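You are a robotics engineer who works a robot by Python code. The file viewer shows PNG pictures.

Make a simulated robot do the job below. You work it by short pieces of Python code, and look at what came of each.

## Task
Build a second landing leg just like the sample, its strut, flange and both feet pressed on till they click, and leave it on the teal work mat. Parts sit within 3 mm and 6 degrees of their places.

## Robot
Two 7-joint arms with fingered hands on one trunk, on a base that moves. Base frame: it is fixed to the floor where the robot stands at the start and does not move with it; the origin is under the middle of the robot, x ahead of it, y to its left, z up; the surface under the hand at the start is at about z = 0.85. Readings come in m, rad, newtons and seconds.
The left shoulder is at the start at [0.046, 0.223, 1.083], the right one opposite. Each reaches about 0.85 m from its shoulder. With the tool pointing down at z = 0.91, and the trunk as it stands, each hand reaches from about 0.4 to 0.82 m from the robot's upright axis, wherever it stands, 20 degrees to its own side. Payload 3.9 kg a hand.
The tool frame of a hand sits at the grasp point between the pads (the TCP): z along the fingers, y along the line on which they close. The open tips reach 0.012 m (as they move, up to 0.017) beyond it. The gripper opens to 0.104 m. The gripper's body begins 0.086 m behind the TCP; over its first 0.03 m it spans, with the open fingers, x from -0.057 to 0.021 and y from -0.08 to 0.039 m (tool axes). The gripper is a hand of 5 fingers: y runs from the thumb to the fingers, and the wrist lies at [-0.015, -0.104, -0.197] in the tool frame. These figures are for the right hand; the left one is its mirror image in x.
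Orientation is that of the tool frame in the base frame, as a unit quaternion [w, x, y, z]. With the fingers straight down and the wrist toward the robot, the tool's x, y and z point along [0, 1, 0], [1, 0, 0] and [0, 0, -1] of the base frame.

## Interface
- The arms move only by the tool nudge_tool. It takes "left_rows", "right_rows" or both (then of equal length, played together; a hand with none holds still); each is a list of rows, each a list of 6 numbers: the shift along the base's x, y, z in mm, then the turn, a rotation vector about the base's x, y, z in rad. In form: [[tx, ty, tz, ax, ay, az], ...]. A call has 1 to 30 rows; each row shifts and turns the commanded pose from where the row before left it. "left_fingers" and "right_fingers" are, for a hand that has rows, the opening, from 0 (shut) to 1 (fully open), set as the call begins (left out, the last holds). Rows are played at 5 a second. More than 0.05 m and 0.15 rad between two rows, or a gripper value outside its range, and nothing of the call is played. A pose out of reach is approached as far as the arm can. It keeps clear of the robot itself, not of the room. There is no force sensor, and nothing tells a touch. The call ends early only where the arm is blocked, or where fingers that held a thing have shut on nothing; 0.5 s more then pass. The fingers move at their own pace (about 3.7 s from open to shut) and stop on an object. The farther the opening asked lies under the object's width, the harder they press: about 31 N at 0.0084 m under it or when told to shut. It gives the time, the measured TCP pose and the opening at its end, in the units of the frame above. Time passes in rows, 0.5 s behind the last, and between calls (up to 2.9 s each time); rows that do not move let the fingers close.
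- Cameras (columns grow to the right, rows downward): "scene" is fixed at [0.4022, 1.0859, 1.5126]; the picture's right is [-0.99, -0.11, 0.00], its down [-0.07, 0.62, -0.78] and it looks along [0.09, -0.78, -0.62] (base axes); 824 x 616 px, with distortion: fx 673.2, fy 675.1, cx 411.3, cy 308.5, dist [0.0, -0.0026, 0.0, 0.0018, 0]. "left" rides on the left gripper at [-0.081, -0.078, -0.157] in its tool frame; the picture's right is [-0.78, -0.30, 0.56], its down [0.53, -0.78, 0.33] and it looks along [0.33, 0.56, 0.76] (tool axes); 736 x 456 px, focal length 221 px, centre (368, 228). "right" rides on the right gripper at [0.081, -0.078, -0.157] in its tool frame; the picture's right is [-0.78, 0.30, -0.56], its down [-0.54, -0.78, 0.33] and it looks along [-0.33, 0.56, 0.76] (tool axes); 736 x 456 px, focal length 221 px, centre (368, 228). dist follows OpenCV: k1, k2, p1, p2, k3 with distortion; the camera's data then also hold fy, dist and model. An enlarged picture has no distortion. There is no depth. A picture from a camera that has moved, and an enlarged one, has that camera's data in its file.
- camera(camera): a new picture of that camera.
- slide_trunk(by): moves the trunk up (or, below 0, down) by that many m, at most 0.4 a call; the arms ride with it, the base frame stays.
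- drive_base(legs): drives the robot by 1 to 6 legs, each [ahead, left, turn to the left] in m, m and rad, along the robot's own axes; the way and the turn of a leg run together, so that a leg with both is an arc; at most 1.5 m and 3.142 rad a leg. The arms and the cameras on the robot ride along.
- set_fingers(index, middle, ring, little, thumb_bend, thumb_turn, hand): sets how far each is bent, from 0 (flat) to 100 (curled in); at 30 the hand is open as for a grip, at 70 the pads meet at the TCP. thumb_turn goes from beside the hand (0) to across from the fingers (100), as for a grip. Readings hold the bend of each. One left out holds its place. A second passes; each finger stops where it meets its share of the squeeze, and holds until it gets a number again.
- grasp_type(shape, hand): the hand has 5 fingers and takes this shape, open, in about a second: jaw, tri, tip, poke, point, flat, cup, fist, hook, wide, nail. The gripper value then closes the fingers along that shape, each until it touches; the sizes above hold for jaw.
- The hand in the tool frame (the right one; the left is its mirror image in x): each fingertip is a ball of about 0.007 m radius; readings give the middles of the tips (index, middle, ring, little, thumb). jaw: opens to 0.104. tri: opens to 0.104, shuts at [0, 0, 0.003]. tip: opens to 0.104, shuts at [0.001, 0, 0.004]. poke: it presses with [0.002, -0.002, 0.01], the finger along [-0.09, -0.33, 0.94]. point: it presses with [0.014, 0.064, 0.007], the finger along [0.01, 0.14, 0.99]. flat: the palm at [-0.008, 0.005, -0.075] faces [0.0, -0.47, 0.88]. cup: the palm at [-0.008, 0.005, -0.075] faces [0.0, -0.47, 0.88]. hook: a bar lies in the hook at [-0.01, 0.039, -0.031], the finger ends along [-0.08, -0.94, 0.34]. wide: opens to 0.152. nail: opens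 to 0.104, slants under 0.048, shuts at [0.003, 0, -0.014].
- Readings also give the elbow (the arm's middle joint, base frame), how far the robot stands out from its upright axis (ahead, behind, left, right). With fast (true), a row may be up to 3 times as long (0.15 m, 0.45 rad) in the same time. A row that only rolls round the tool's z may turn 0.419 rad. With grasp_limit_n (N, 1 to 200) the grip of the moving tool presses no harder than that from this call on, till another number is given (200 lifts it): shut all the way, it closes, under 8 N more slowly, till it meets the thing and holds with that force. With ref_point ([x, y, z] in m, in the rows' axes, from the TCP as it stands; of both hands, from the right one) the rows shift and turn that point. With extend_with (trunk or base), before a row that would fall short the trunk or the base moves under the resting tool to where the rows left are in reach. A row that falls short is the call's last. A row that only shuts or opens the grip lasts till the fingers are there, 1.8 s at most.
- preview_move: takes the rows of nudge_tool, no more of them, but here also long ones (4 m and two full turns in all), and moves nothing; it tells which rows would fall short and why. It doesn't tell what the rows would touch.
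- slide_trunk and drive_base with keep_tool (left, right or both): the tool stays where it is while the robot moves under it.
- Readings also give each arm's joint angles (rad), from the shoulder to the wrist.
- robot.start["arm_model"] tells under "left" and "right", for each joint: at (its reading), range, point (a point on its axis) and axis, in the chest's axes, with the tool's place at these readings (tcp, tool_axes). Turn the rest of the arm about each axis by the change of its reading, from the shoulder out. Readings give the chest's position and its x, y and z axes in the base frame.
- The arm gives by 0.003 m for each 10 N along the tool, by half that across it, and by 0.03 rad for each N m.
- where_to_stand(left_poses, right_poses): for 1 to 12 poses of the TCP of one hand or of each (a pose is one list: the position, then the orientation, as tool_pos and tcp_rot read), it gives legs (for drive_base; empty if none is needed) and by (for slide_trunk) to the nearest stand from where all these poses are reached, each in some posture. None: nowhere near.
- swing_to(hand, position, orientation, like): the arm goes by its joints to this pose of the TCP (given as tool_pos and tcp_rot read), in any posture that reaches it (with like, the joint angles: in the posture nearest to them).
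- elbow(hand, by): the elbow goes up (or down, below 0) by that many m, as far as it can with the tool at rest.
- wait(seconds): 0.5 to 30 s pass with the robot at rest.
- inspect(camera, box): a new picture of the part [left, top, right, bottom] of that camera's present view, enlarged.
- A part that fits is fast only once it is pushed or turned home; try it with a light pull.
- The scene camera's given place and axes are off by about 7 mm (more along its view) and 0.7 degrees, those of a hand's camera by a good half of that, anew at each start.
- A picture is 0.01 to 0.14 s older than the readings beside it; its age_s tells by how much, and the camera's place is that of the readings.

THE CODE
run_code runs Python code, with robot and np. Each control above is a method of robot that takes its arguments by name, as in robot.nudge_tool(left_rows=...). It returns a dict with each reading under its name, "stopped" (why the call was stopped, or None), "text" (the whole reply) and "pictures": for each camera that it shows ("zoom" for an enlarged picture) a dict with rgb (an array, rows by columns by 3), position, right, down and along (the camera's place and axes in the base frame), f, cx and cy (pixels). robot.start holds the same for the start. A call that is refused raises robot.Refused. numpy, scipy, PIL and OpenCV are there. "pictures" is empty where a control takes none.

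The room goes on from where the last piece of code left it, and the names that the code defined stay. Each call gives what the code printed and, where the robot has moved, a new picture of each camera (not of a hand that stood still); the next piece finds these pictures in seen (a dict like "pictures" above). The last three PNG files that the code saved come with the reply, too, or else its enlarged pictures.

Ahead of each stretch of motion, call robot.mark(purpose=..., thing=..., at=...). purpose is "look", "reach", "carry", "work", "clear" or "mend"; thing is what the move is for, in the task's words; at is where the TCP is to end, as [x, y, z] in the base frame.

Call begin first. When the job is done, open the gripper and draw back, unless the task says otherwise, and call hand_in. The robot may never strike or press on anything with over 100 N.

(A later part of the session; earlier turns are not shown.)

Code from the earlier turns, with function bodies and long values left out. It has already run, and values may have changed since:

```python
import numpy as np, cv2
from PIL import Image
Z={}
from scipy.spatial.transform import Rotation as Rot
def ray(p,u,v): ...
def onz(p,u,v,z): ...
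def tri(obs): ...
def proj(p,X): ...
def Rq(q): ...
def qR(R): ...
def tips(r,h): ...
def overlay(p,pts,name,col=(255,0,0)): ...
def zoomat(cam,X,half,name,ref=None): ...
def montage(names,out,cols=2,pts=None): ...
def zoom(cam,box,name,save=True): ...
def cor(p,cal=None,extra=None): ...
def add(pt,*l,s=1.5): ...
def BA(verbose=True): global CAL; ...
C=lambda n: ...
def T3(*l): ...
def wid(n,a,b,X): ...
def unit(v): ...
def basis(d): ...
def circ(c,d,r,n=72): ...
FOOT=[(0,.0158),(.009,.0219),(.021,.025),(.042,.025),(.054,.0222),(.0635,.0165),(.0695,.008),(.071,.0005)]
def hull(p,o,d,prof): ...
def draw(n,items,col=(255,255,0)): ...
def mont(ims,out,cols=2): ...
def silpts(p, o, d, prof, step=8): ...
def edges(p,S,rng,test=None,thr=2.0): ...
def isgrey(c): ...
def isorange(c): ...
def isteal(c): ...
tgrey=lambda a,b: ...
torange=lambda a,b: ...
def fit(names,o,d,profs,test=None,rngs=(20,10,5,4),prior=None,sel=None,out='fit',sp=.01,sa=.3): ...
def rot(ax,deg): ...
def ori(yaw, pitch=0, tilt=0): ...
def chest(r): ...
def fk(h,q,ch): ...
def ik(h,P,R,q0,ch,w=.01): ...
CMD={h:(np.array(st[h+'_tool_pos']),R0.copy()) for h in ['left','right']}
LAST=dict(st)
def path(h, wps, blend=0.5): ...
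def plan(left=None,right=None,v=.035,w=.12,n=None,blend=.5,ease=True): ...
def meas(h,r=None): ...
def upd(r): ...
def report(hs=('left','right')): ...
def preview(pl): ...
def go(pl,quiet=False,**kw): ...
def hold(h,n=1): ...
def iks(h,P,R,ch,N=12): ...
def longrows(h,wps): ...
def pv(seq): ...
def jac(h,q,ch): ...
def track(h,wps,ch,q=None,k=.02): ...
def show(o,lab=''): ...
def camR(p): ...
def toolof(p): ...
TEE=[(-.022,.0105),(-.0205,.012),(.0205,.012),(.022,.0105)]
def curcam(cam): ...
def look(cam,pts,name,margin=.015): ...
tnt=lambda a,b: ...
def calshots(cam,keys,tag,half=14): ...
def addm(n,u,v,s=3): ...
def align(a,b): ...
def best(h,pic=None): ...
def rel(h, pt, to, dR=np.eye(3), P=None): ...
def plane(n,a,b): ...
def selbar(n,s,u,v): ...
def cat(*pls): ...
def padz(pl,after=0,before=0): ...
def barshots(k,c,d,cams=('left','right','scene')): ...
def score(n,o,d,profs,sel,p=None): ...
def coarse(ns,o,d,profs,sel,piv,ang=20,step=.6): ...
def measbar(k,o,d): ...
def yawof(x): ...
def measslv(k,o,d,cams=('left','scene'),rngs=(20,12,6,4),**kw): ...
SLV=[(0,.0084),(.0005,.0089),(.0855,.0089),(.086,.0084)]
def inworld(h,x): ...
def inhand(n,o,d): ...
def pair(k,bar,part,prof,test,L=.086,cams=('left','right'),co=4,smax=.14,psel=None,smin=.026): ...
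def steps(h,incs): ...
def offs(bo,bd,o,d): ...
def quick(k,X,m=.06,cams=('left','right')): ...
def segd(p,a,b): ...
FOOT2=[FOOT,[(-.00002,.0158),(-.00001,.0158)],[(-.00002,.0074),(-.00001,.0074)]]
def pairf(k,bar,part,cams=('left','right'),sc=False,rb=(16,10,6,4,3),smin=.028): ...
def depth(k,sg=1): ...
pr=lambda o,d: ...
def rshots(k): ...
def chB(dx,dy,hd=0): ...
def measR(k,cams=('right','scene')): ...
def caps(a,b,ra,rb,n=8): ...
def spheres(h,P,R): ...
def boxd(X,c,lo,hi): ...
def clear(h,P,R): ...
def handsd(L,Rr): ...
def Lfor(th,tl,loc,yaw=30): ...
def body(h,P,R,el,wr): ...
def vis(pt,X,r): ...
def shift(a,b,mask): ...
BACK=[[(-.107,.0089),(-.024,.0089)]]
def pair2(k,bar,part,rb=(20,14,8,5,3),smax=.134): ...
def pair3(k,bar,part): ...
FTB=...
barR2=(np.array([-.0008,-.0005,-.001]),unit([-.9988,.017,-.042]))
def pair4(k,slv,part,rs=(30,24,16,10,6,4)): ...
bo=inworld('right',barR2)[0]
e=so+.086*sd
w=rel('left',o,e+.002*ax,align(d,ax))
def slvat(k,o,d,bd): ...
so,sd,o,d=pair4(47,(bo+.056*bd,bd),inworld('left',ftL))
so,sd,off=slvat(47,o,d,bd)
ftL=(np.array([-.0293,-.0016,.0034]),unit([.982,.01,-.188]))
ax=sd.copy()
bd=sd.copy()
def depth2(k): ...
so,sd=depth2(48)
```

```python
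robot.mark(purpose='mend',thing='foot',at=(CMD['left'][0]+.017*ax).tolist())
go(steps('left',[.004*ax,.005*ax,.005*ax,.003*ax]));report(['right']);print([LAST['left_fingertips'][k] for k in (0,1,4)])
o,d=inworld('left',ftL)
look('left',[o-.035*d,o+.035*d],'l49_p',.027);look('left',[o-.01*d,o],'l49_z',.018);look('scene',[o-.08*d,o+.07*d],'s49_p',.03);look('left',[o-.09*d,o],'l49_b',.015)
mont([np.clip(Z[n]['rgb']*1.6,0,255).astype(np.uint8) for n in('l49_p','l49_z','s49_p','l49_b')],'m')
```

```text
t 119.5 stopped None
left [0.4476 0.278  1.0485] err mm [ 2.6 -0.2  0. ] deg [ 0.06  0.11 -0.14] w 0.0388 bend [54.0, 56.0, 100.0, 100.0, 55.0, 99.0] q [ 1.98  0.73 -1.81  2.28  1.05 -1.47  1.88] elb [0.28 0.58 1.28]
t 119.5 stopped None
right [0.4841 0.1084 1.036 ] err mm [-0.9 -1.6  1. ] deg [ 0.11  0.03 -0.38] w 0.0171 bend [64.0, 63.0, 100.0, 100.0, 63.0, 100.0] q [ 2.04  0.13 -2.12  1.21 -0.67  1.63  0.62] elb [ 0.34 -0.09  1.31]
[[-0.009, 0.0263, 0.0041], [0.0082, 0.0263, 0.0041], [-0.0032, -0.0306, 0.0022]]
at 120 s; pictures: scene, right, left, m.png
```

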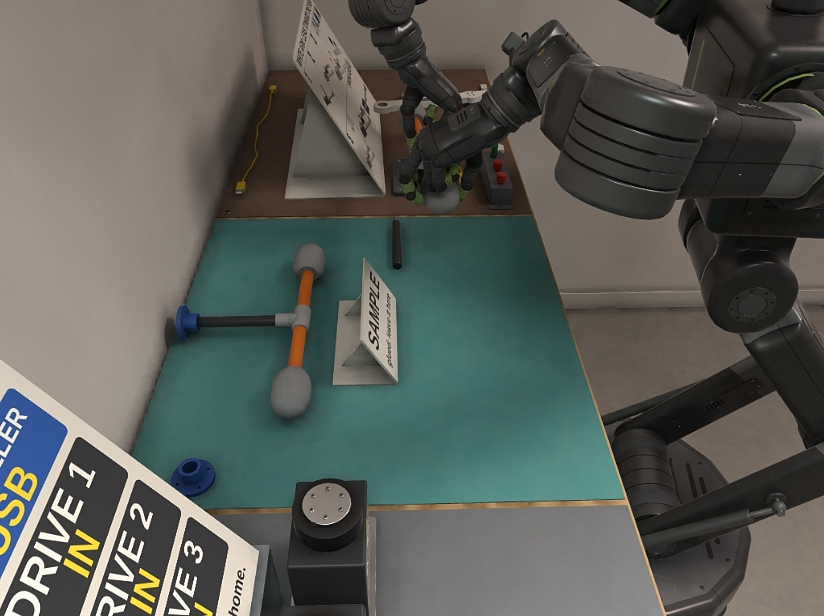

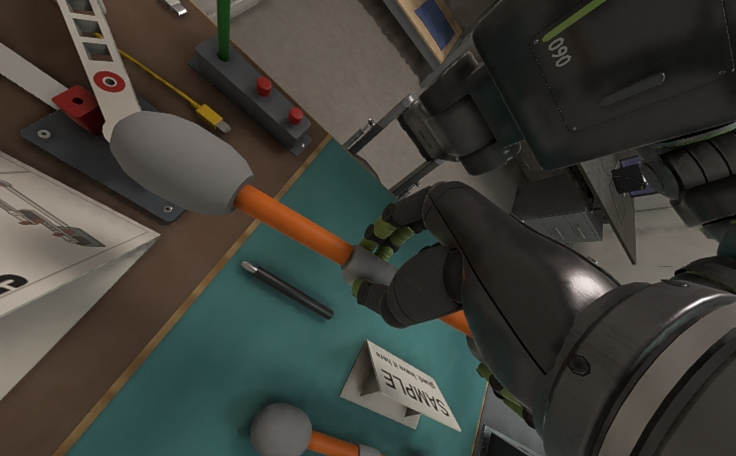

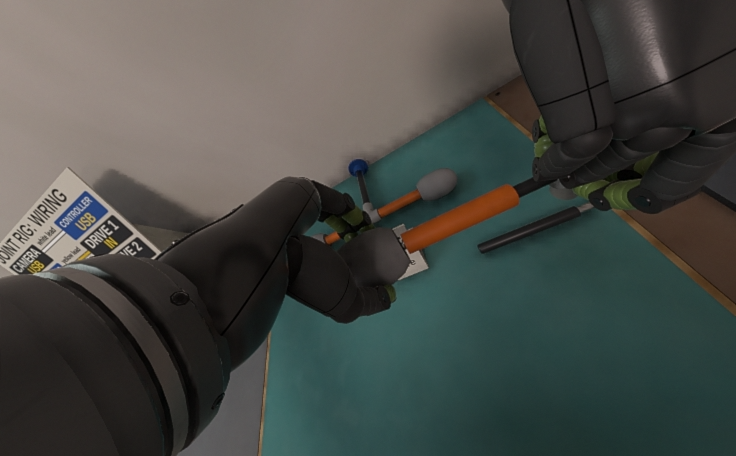

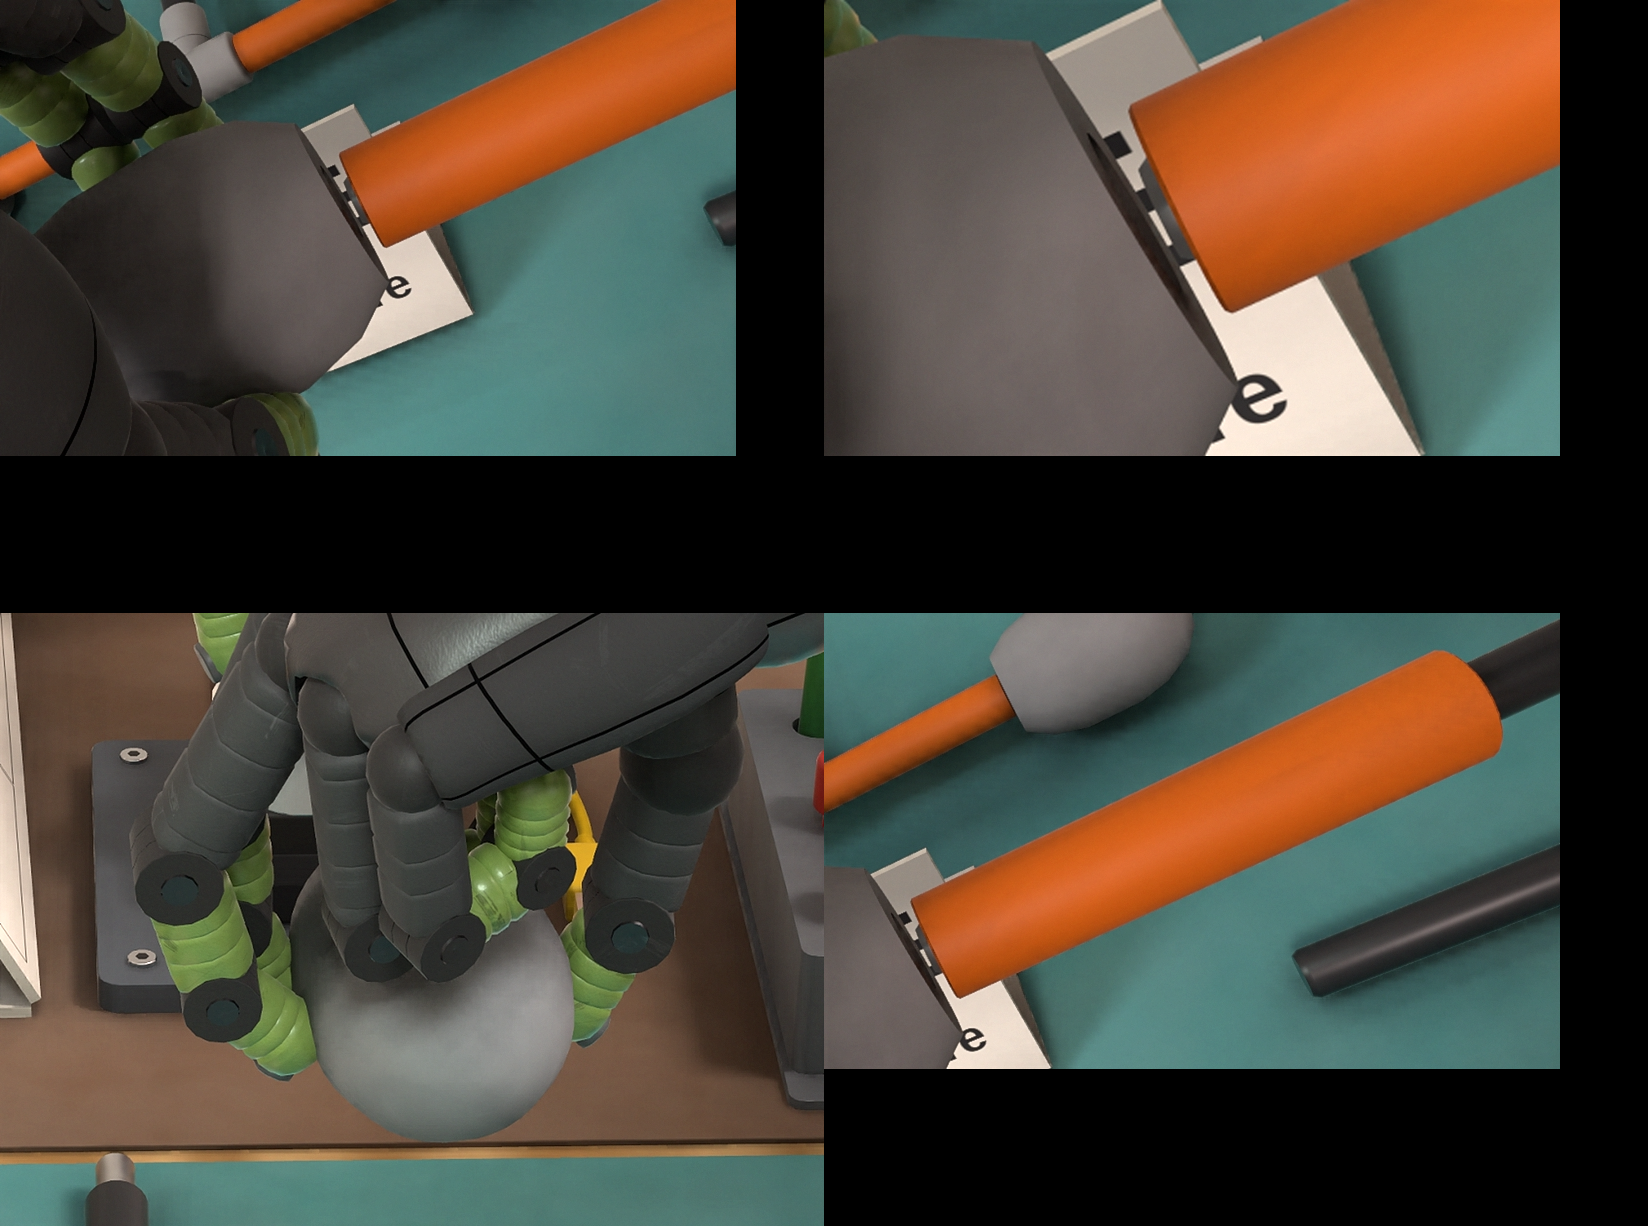

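```python
for n in ['l49_p','l49_z','s49_p']:
    Image.fromarray(np.clip(Z[n]['rgb']*1.5,0,255).astype(np.uint8)).save(n+'.png'); print(n,Z[n]['rgb'].shape,Z[n]['f'])
report()
```

```text
l49_p (456, 736, 3) 1051.1
l49_z (456, 736, 3) 2293.4
s49_p (613, 824, 3) 4867.6
t 119.5 stopped None
left [0.4476 0.278  1.0485] err mm [ 2.6 -0.2  0. ] deg [ 0.06  0.11 -0.14] w 0.0388 bend [54.0, 56.0, 100.0, 100.0, 55.0, 99.0] q [ 1.98  0.73 -1.81  2.28  1.05 -1.47  1.88] elb [0.28 0.58 1.28]
right [0.4841 0.1084 1.036 ] err mm [-0.9 -1.6  1. ] deg [ 0.11  0.03 -0.38] w 0.0171 bend [64.0, 63.0, 100.0, 100.0, 63.0, 100.0] q [ 2.04  0.13 -2.12  1.21 -0.67  1.63  0.62] elb [ 0.34 -0.09  1.31]
at 120 s; pictures: l49_p.png, l49_z.png, s49_p.png
```

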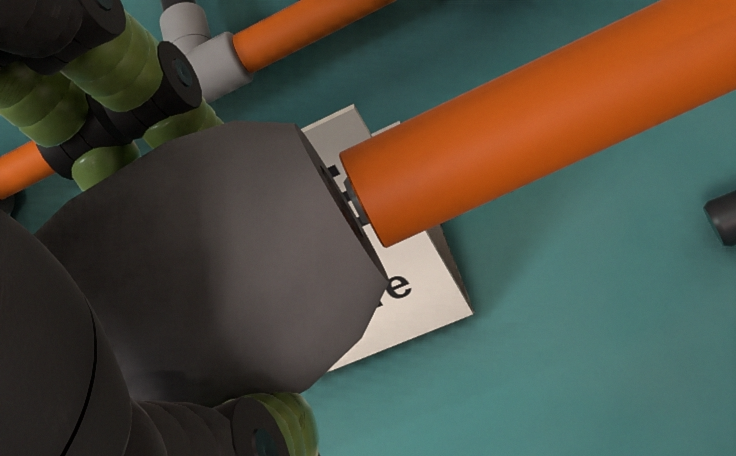

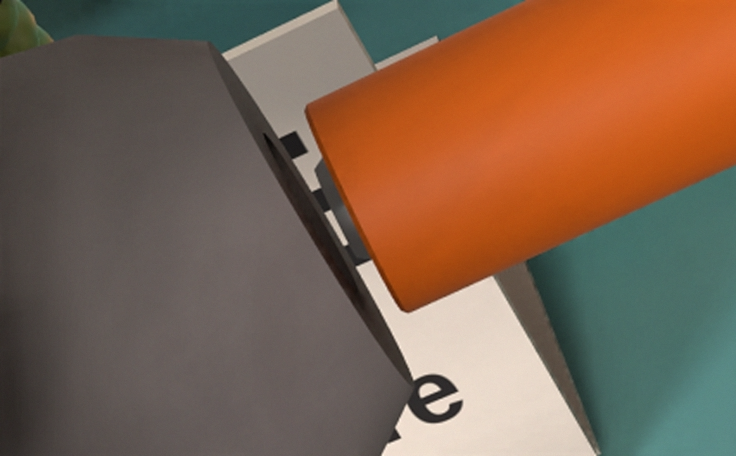

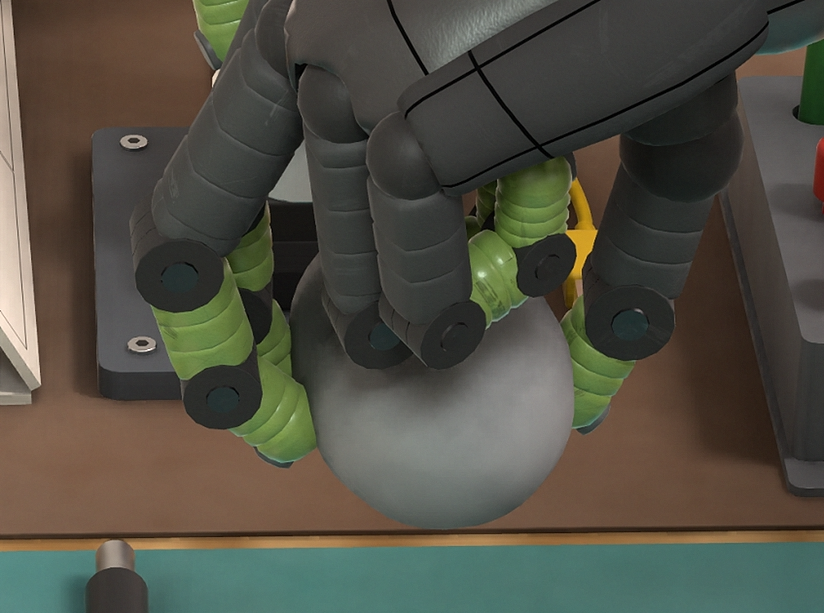

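```python
o,d=inworld('left',ftL)
ns=['l49_p','s49_p']
o,d=fit(ns,o,d,FOOT,None,rngs=(24,16,10,6,4,3),out='fitp',sel=lambda n,s,u,v:(s<.04 and not (v>385 and u<300)) if n[0]=='l' else v>400)
print('foot in L',*inhand('l49_p',o,d))
o1,d1=fit(['l49_p','l49_z'],o,d,FOOT2,None,rngs=(8,5,4,3),out='fitz',sel=lambda n,s,u,v:(s<.04 and not (v>385 and u<300)) if n=='l49_p' else True)
print('foot in L (left only)',*inhand('l49_p',o1,d1))
H=hull(C('l49_b'),o,d,FOOT)
bo=inworld('right',barR2)[0]
so,sd=fit(['l49_b','l49_p','l49_z'],bo+.052*bd,bd,SLV,torange,rngs=(24,14,8,4),out='fitb')
print('sleeve end in L',*inhand('l49_p',so+.086*sd,sd))
for oo,dd in((o,d),(o1,d1)):
    e=so+.086*sd;gap=(oo-e)@sd;off=oo-gap*sd-e
    print('gap %.1f'%(gap*1000),'offset',(off*1000).round(2),'angle',np.degrees(np.cross(dd,sd)).round(2))
print('tee vs sleeve line',(bo-so-((bo-so)@sd)*sd)*1000)
```

```text
fit [0.4567 0.2476 1.0502] [-0.3249  0.9451  0.0358] n [66, 47] med 0.42
foot in L [-0.0308  0.0011  0.0022] [ 0.9817 -0.0981 -0.1633]
fit [0.4563 0.247  1.0492] [-0.2965  0.9528  0.065 ] n [137, 221] med 0.18
foot in L (left only) [-0.0312  0.0004  0.0031] [ 0.9796 -0.0663 -0.1898]
fit [0.4723 0.159  1.0438] [-0.2216  0.9693  0.1067] n [178, 105, 107] med 0.1
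sleeve end in L [-0.0355 -0.0032 -0.0004] [ 0.9744  0.0137 -0.2244]
gap 4.0 offset [ 4.36  1.35 -3.19] angle [ 3.79  1.53 -6.04]
gap 3.4 offset [ 3.8   1.32 -4.06] angle [ 2.22  0.99 -4.37]
tee vs sleeve line [ 0.4495  0.2261 -1.12  ]
at 120 s; pictures: fitp.png, fitz.png, fitb.png
```

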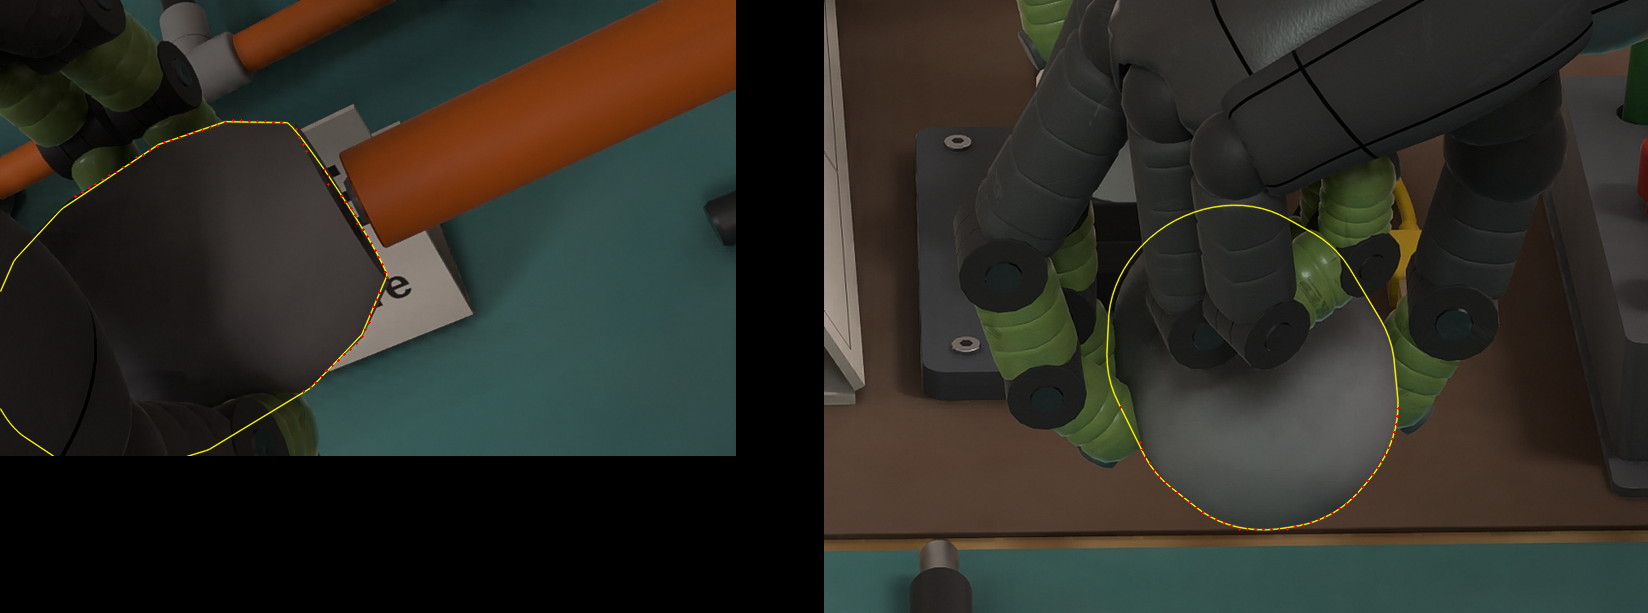

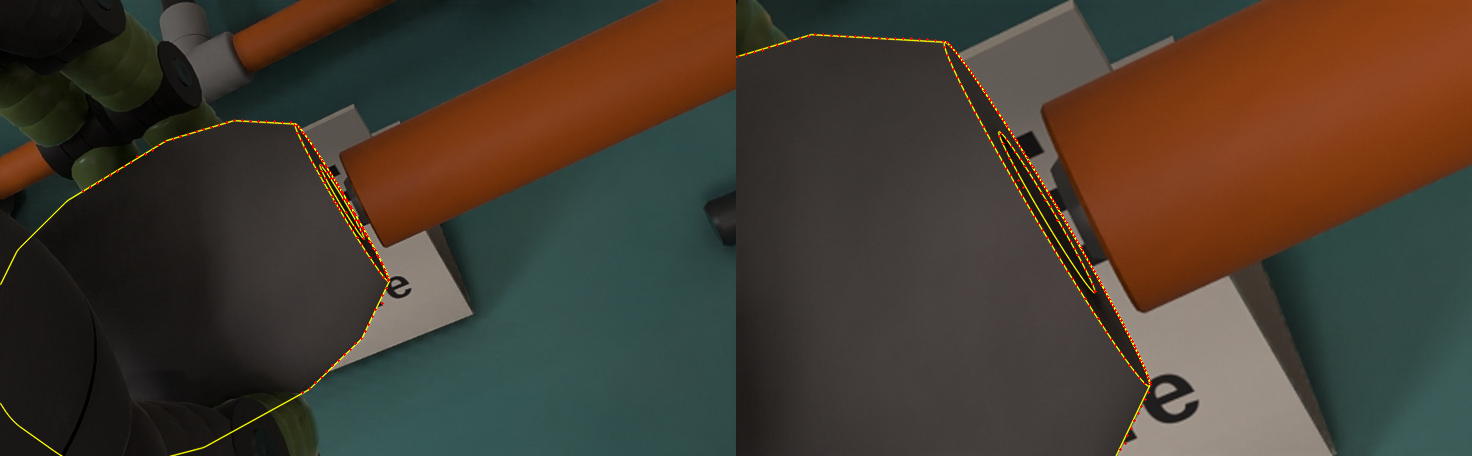

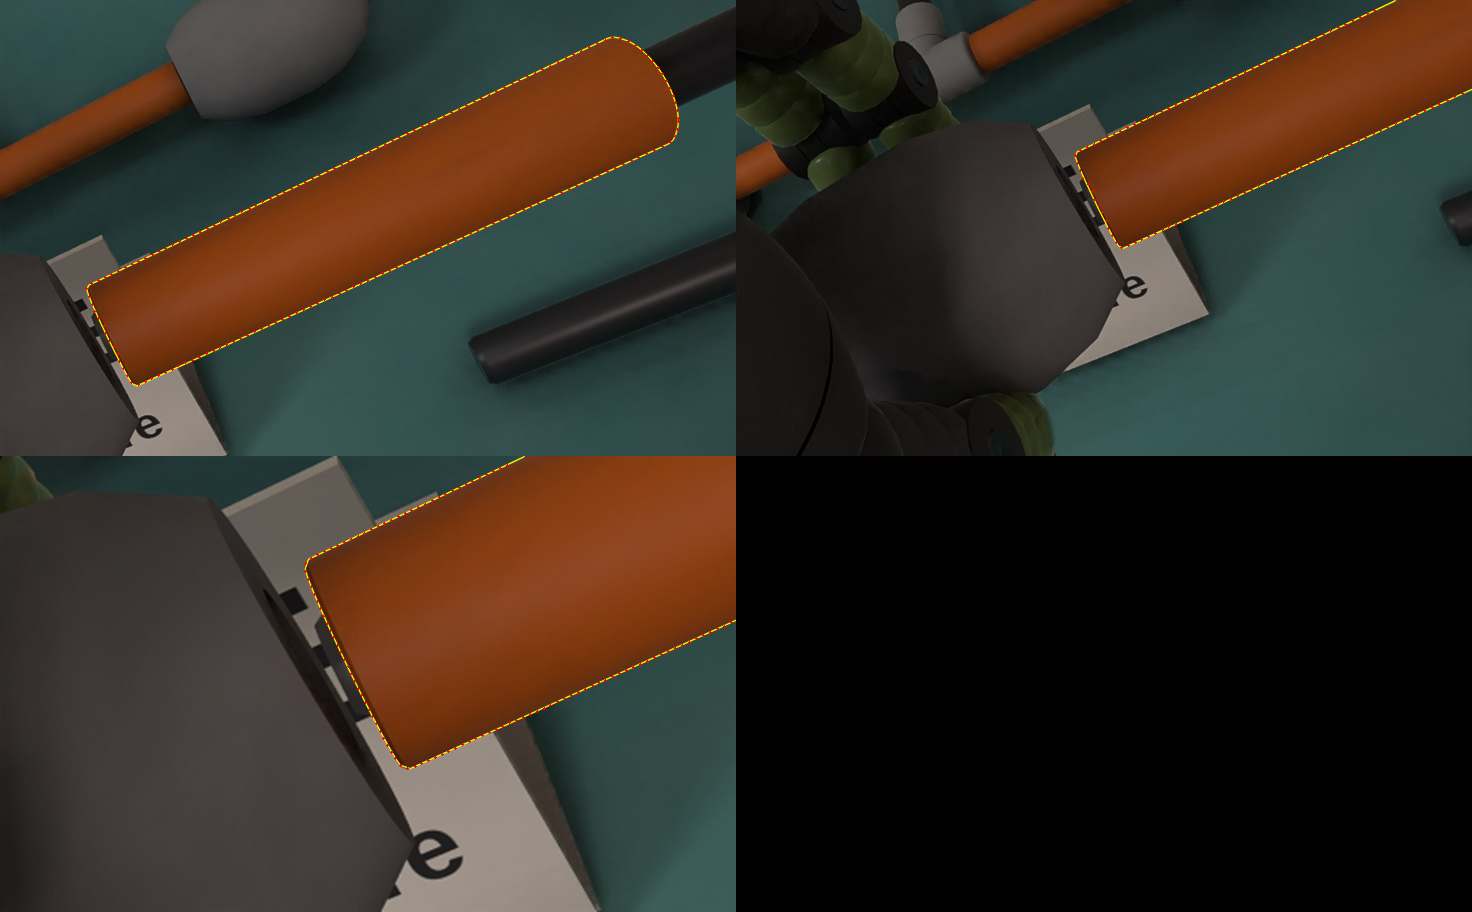

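```python
print([k for k in Z if k[1:3] in ('21','22','23','24','25','26','27','28')])
F49=(o1,d1);S49=(so,sd)
def sv(n,fo,fd,out=None,sel=None):
    P,R=toolof(Z[n]);o,d=P+R@np.array(fo),R@np.array(fd)
    o,d=fit([n],o,d,FOOT,None,rngs=(24,16,10,6,4,3),out=out,sel=sel or (lambda n,s,u,v:(s<.04 and not (v>385 and u<300))))
    H=hull(C(n),o,d,FOOT)
    so,sd=fit([n],o-.086*d,d,SLV,torange,rngs=(24,14,8,4),out=out and out+'b',sel=lambda n,s,u,v:cv2.pointPolygonTest(H,(float(u),float(v)),True)<-8)
    e=so+((o-so)@sd)*sd;off=o-e;v=unit(o-C(n)['position'])
    print(n,'off in L',(R.T@off*1000).round(2),'depth',round(off@v*1000,2),'ang',np.degrees(R.T@np.cross(d,sd)).round(2),'foot in L',*inhand(n,o,d))
    return o,d,so,sd
for n in ['l25_p']:
    sv(n,*ftL,out='fit')
```

```text
['l21_f', 'r21_f', 'l22_f', 'r22_f', 's22_f', 'l23_p', 'l23_b', 'r23_p', 'r23_b', 'l24_p', 'l24_b', 'r24_p', 'r24_b', 'l25_p', 'l25_b', 'r25_p', 'r25_b', 'l26_p', 'l26_b', 'r26_p', 'r26_b', 'l27_p', 'l27_b', 'r27_p', 'r27_b', 'r27_a', 'r27_c', 'r28_a', 'r28_c']
fit [0.4538 0.0265 1.0715] [-0.0524  0.9986  0.0031] n [75] med 0.2
fit [ 0.458  -0.0591  1.0639] [-0.0489  0.9969  0.0615] n [71] med 0.05
l25_p off in L [-0.55 -1.22 -1.9 ] depth -2.31 ang [-0.46  3.01 -1.39] foot in L [-0.0316 -0.0025  0.0078] [ 0.9714  0.0414 -0.234 ]
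at 120 s; pictures: fit.png, fitb.png
```

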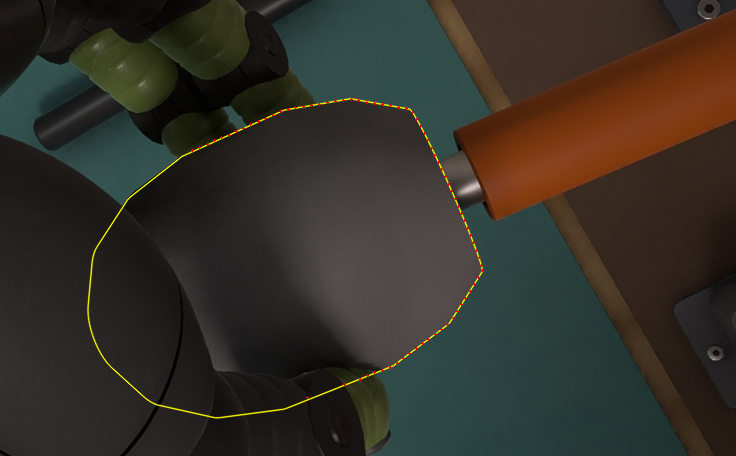

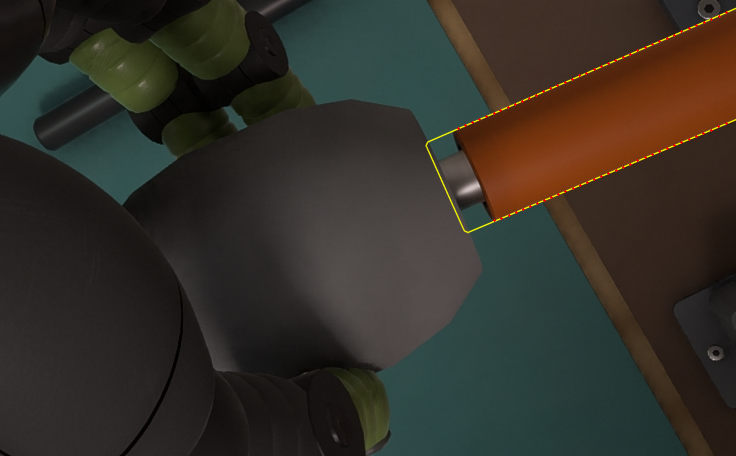

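```python
for n in ['l24_p','l26_p','l27_p','l47_p','l48_p','l49_p']:
    sv(n,*ftL,out='fit'+n[1:3] if n in('l27_p',) else None)
mont([np.clip(Z[n]['rgb']*1.5,0,255).astype(np.uint8) for n in ['l23_p','l24_p','l26_p','l47_p','l48_p','l49_p']],'m')
```

```text
fit [0.4541 0.0522 1.0742] [-0.0515  0.9987 -0.0005] n [76] med 0.15
fit [ 0.4573 -0.0338  1.0679] [-0.0586  0.9982  0.014 ] n [36] med 0.11
l24_p off in L [-1.26 -0.88 -5.21] depth -5.21 ang [-0.2   0.53 -0.73] foot in L [-0.0316 -0.0027  0.0077] [ 0.9719  0.0469 -0.2306]
fit [0.4554 0.0195 1.0704] [-0.0522  0.9982  0.029 ] n [73] med 0.13
fit [ 0.4599 -0.0661  1.0631] [-0.0548  0.9964  0.0652] n [78] med 0.04
l26_p off in L [-0.45 -0.69 -1.55] depth -1.75 ang [-0.35  1.73 -1.1 ] foot in L [-0.0306 -0.0024  0.008 ] [ 0.9668  0.0346 -0.2534]
fit [0.4566 0.019  1.0694] [-0.0389  0.9981  0.048 ] n [71] med 0.11
fit [ 0.46   -0.0668  1.0635] [-0.0421  0.9975  0.0569] n [79] med 0.03
l27_p off in L [-0.27 -0.39 -0.96] depth -1.07 ang [-0.13  0.35 -0.39] foot in L [-0.0298 -0.0025  0.0083] [ 0.9609  0.0375 -0.2742]
fit [0.4552 0.2478 1.0452] [-0.2443  0.9616  0.1248] n [56] med 0.22
fit [0.4718 0.1631 1.0414] [-0.2122  0.9739  0.0799] n [111] med 0.03
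l47_p off in L [0.59 1.58 3.15] depth 3.55 ang [ 0.39 -2.74  1.67] foot in L [-0.029  -0.0007  0.0054] [ 0.9705 -0.0083 -0.241 ]
fit [0.4555 0.2395 1.0425] [-0.25    0.9177  0.3088] n [57] med 0.54
fit [0.4689 0.159  1.0425] [-0.2581  0.9638  0.0677] n [95] med 0.03
l48_p off in L [1.31 7.3  6.02] depth 8.66 ang [ -0.52 -13.92  -0.91] foot in L [-0.0246 -0.0016  0.0088] [ 0.9089 -0.0067 -0.4171]
fit [0.4594 0.2484 1.0448] [-0.4013  0.8901  0.2159] n [61] med 0.43
fit [0.4697 0.1706 1.045 ] [-0.2188  0.9703  0.1028] n [90] med 0.04
l49_p off in L [1.85 6.36 8.67] depth 10.76 ang [ 2.46 -7.6  10.32] foot in L [-0.03    0.0034  0.0078] [ 0.9234 -0.1692 -0.3445]
at 120 s; pictures: fit27.png, fit27b.png, m.png
```

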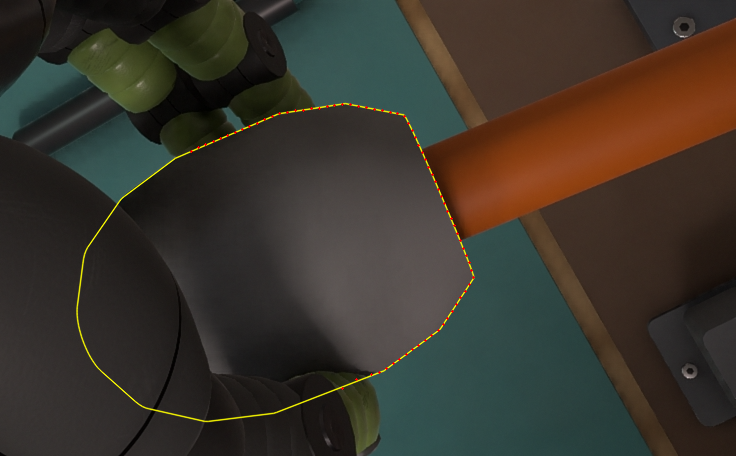

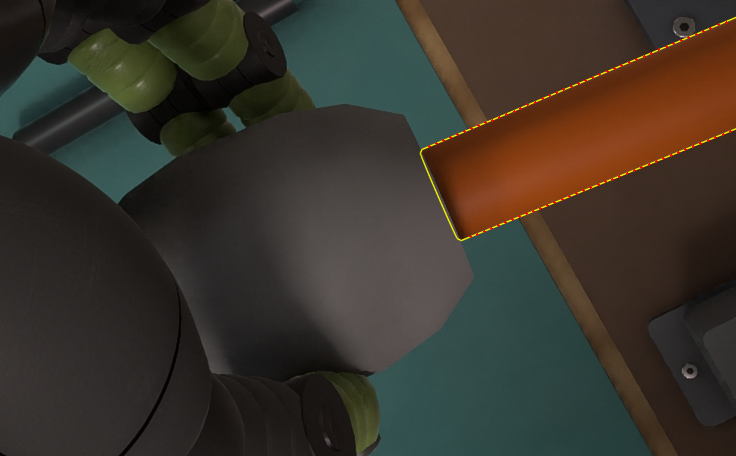

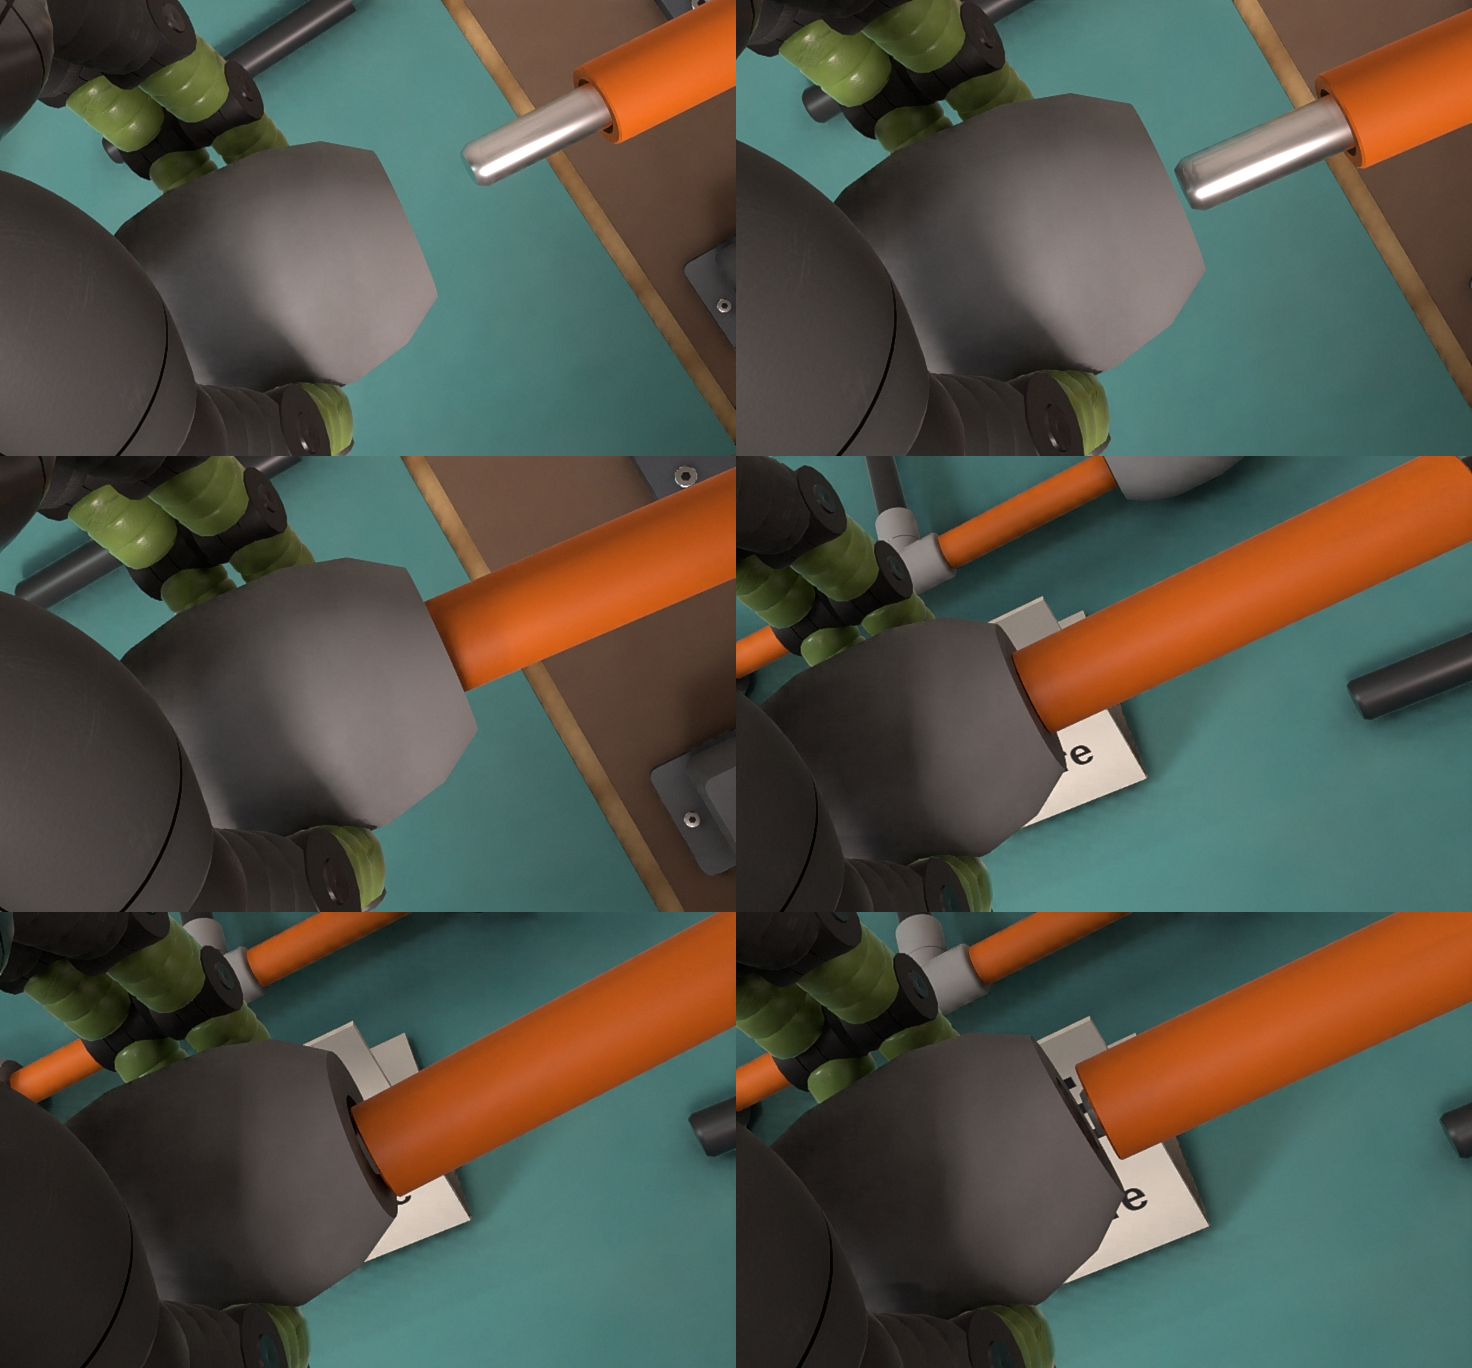

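```python
def fs(k,F,S):
    o,d=F;so,sd=S
    look('left',[o-.03*d,o+.045*d],'l%s_p'%k,.028);look('left',[o],'l%s_z'%k,.018);look('left',[so-.03*sd,o+.02*d],'l%s_b'%k,.02)
    np_,nz,nb=['l%s_%s'%(k,c) for c in 'pzb']
    so,sd=fit([nb],so,sd,SLV,torange,rngs=(30,24,14,8,4),out=None)
    so,sd=fit([nb,np_,nz],so,sd,SLV,torange,rngs=(8,4),out=None)
    H={n:hull(C(n),so,sd,SLV) for n in (np_,nz)}
    o,d=fit([np_,nz],o,d,FOOT2,None,rngs=(8,5,4,3),out=None,sel=lambda n,s,u,v:((s<.04 and not (v>385 and u<300)) if n==np_ else True) and cv2.pointPolygonTest(H[n],(float(u),float(v)),True)<-6)
    mont([np.clip(draw(n,[(o,d,p) for p in FOOT2]+[(so,sd,SLV)])*1.4,0,255).astype(np.uint8) for n in (np_,nz)]+[np.clip(Z[nz]['rgb']*1.8,0,255).astype(np.uint8),draw(nb,[(so,sd,SLV)])],'m')
    v=unit(o-C(np_)['position']);e=so+.086*sd-.00107*v;gap=(o-e)@sd;off=o-gap*sd-e
    print('gap %.1f'%(gap*1000),'offset',(off*1000).round(2),'depth %.2f'%(off@v*1000),'angle',np.degrees(np.cross(d,sd)).round(2),'foot in L',*inhand(np_,o,d))
    return (o,d),(so,sd),off,gap
o,d=F49;so,sd=S49;ftL=inhand('l49_p',o,d)
v=unit(o-C('l49_p')['position']);e=so+.086*sd-.00107*v;gap=(o-e)@sd;off=o-gap*sd-e
print(off*1000,gap)
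wp=rel('left',o,o-.88*off,align(d,sd),P=toolof(Z['l49_p'])[0])
robot.mark(purpose='mend',thing='foot',at=wp[0].tolist())
go(plan(left=[wp],n=4))
F50,S50,off,gap=fs(50,inworld('left',ftL),S49)
```

```text
[ 4.3304  1.5371 -4.9651] 0.0034673997492341317
t 120.9 stopped None
left [0.4474 0.2772 1.0529] err mm [ 3.8 -0.1 -1.2] deg [ 0.32  0.21 -0.35] w 0.0384 bend [54.0, 56.0, 100.0, 100.0, 55.0, 100.0] q [ 2.    0.73 -1.8   2.27  1.09 -1.44  1.76] elb [0.28 0.59 1.28]
fit [0.4715 0.1589 1.0434] [-0.229   0.9663  0.1173] n [115] med 0.04
fit [0.4715 0.1589 1.0436] [-0.233   0.9651  0.1195] n [115, 93, 92] med 0.35
fit [0.4526 0.2472 1.0497] [-0.2172  0.963   0.1597] n [127, 158] med 0.96
gap 4.4 offset [ 2.62  1.32 -5.51] depth 6.22 angle [-2.24 -0.64  0.84] foot in L [-0.0299  0.0008  0.0057] [ 0.9697 -0.0614 -0.2365]
at 121 s; pictures: scene, left, m.png
```

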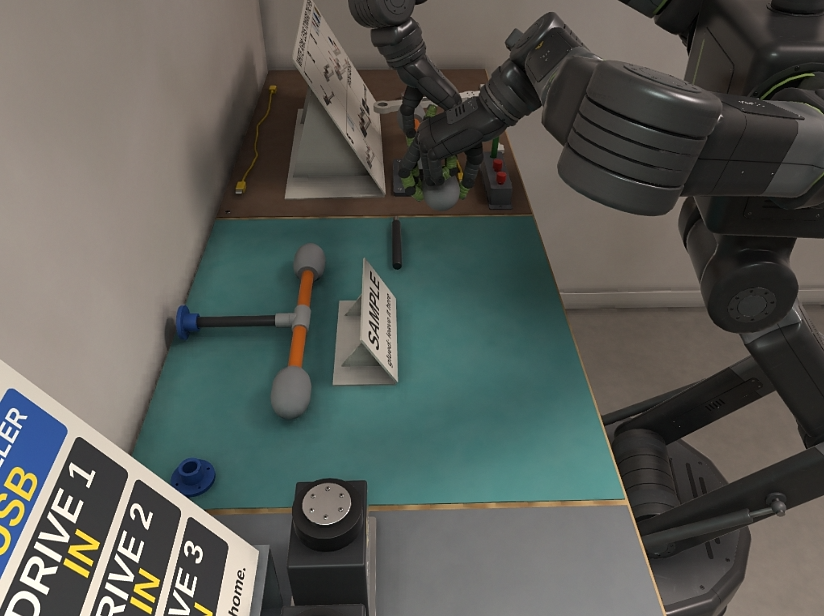

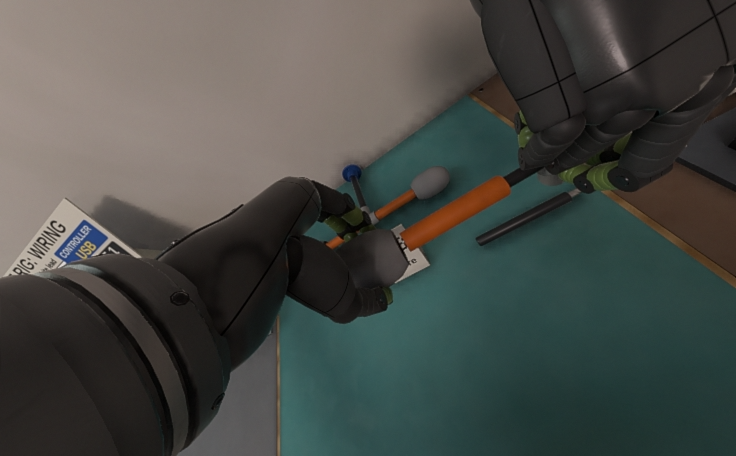

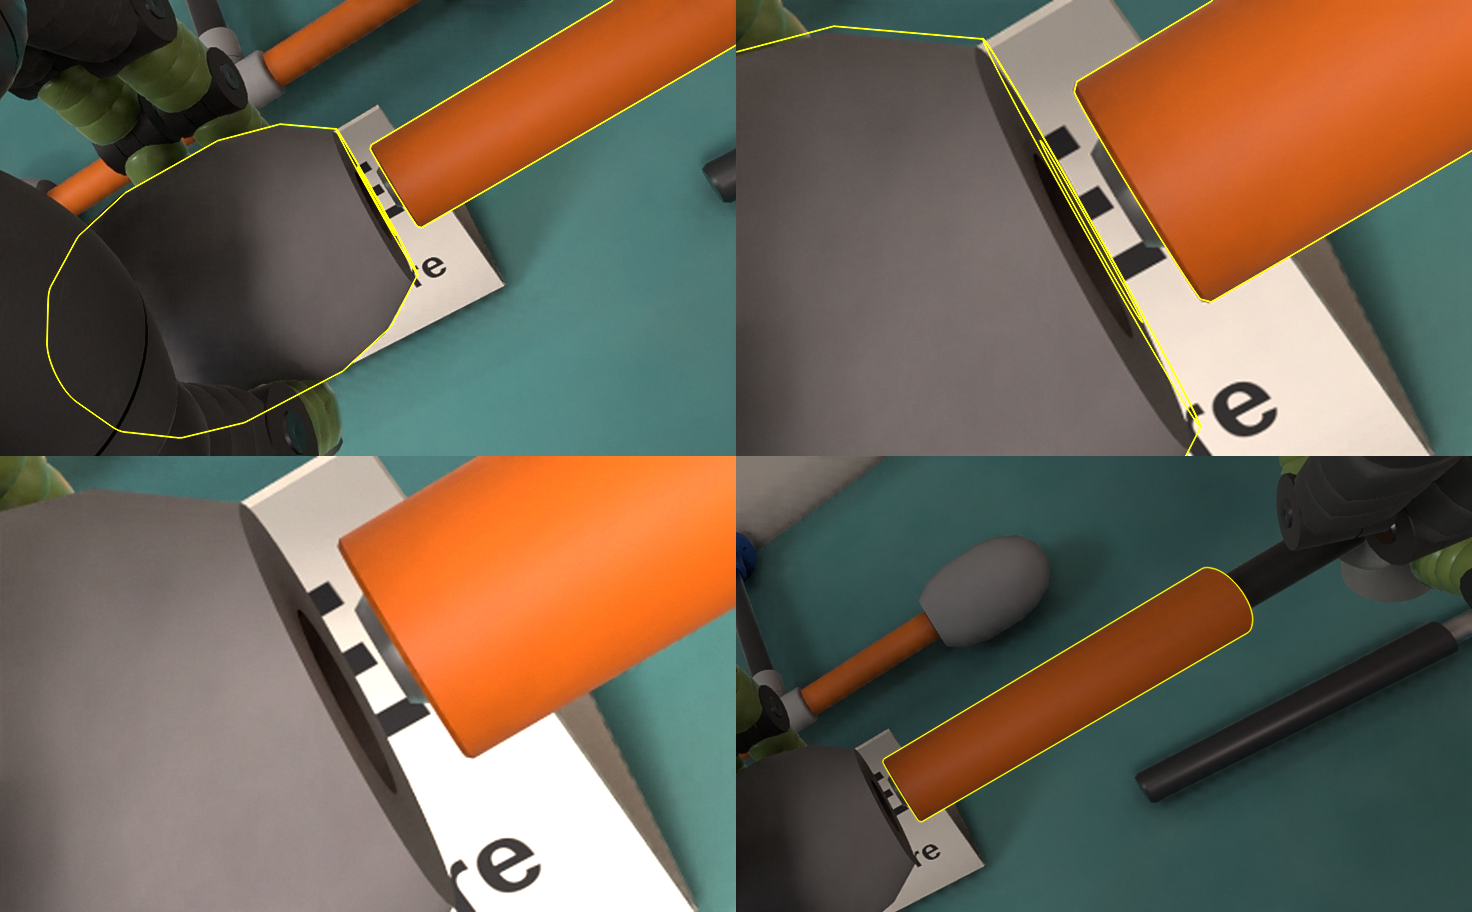

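```python
P,R=meas('left')
F50,S50,off,gap=fs(50,(P+R@np.array([-.0305,.0004,.0025]),R@unit([.985,-.066,-.16])),S50)
print(toolof(Z['l50_z'])[0],P)
```

```text
fit [0.4715 0.1589 1.0434] [-0.2298  0.966   0.1182] n [115] med 0.04
fit [0.4715 0.159  1.0435] [-0.2342  0.9646  0.1211] n [115, 92, 87] med 0.31
fit [0.4517 0.2475 1.0502] [-0.1888  0.9727  0.1353] n [121, 182] med 0.68
gap 4.9 offset [ 1.95  1.12 -5.17] depth 5.56 angle [-0.73 -0.51  2.62] foot in L [-0.0295  0.      0.0051] [ 0.977  -0.0338 -0.2104]
[0.4471 0.277  1.0532] [0.4474 0.2772 1.0529]
at 121 s; pictures: m.png
```

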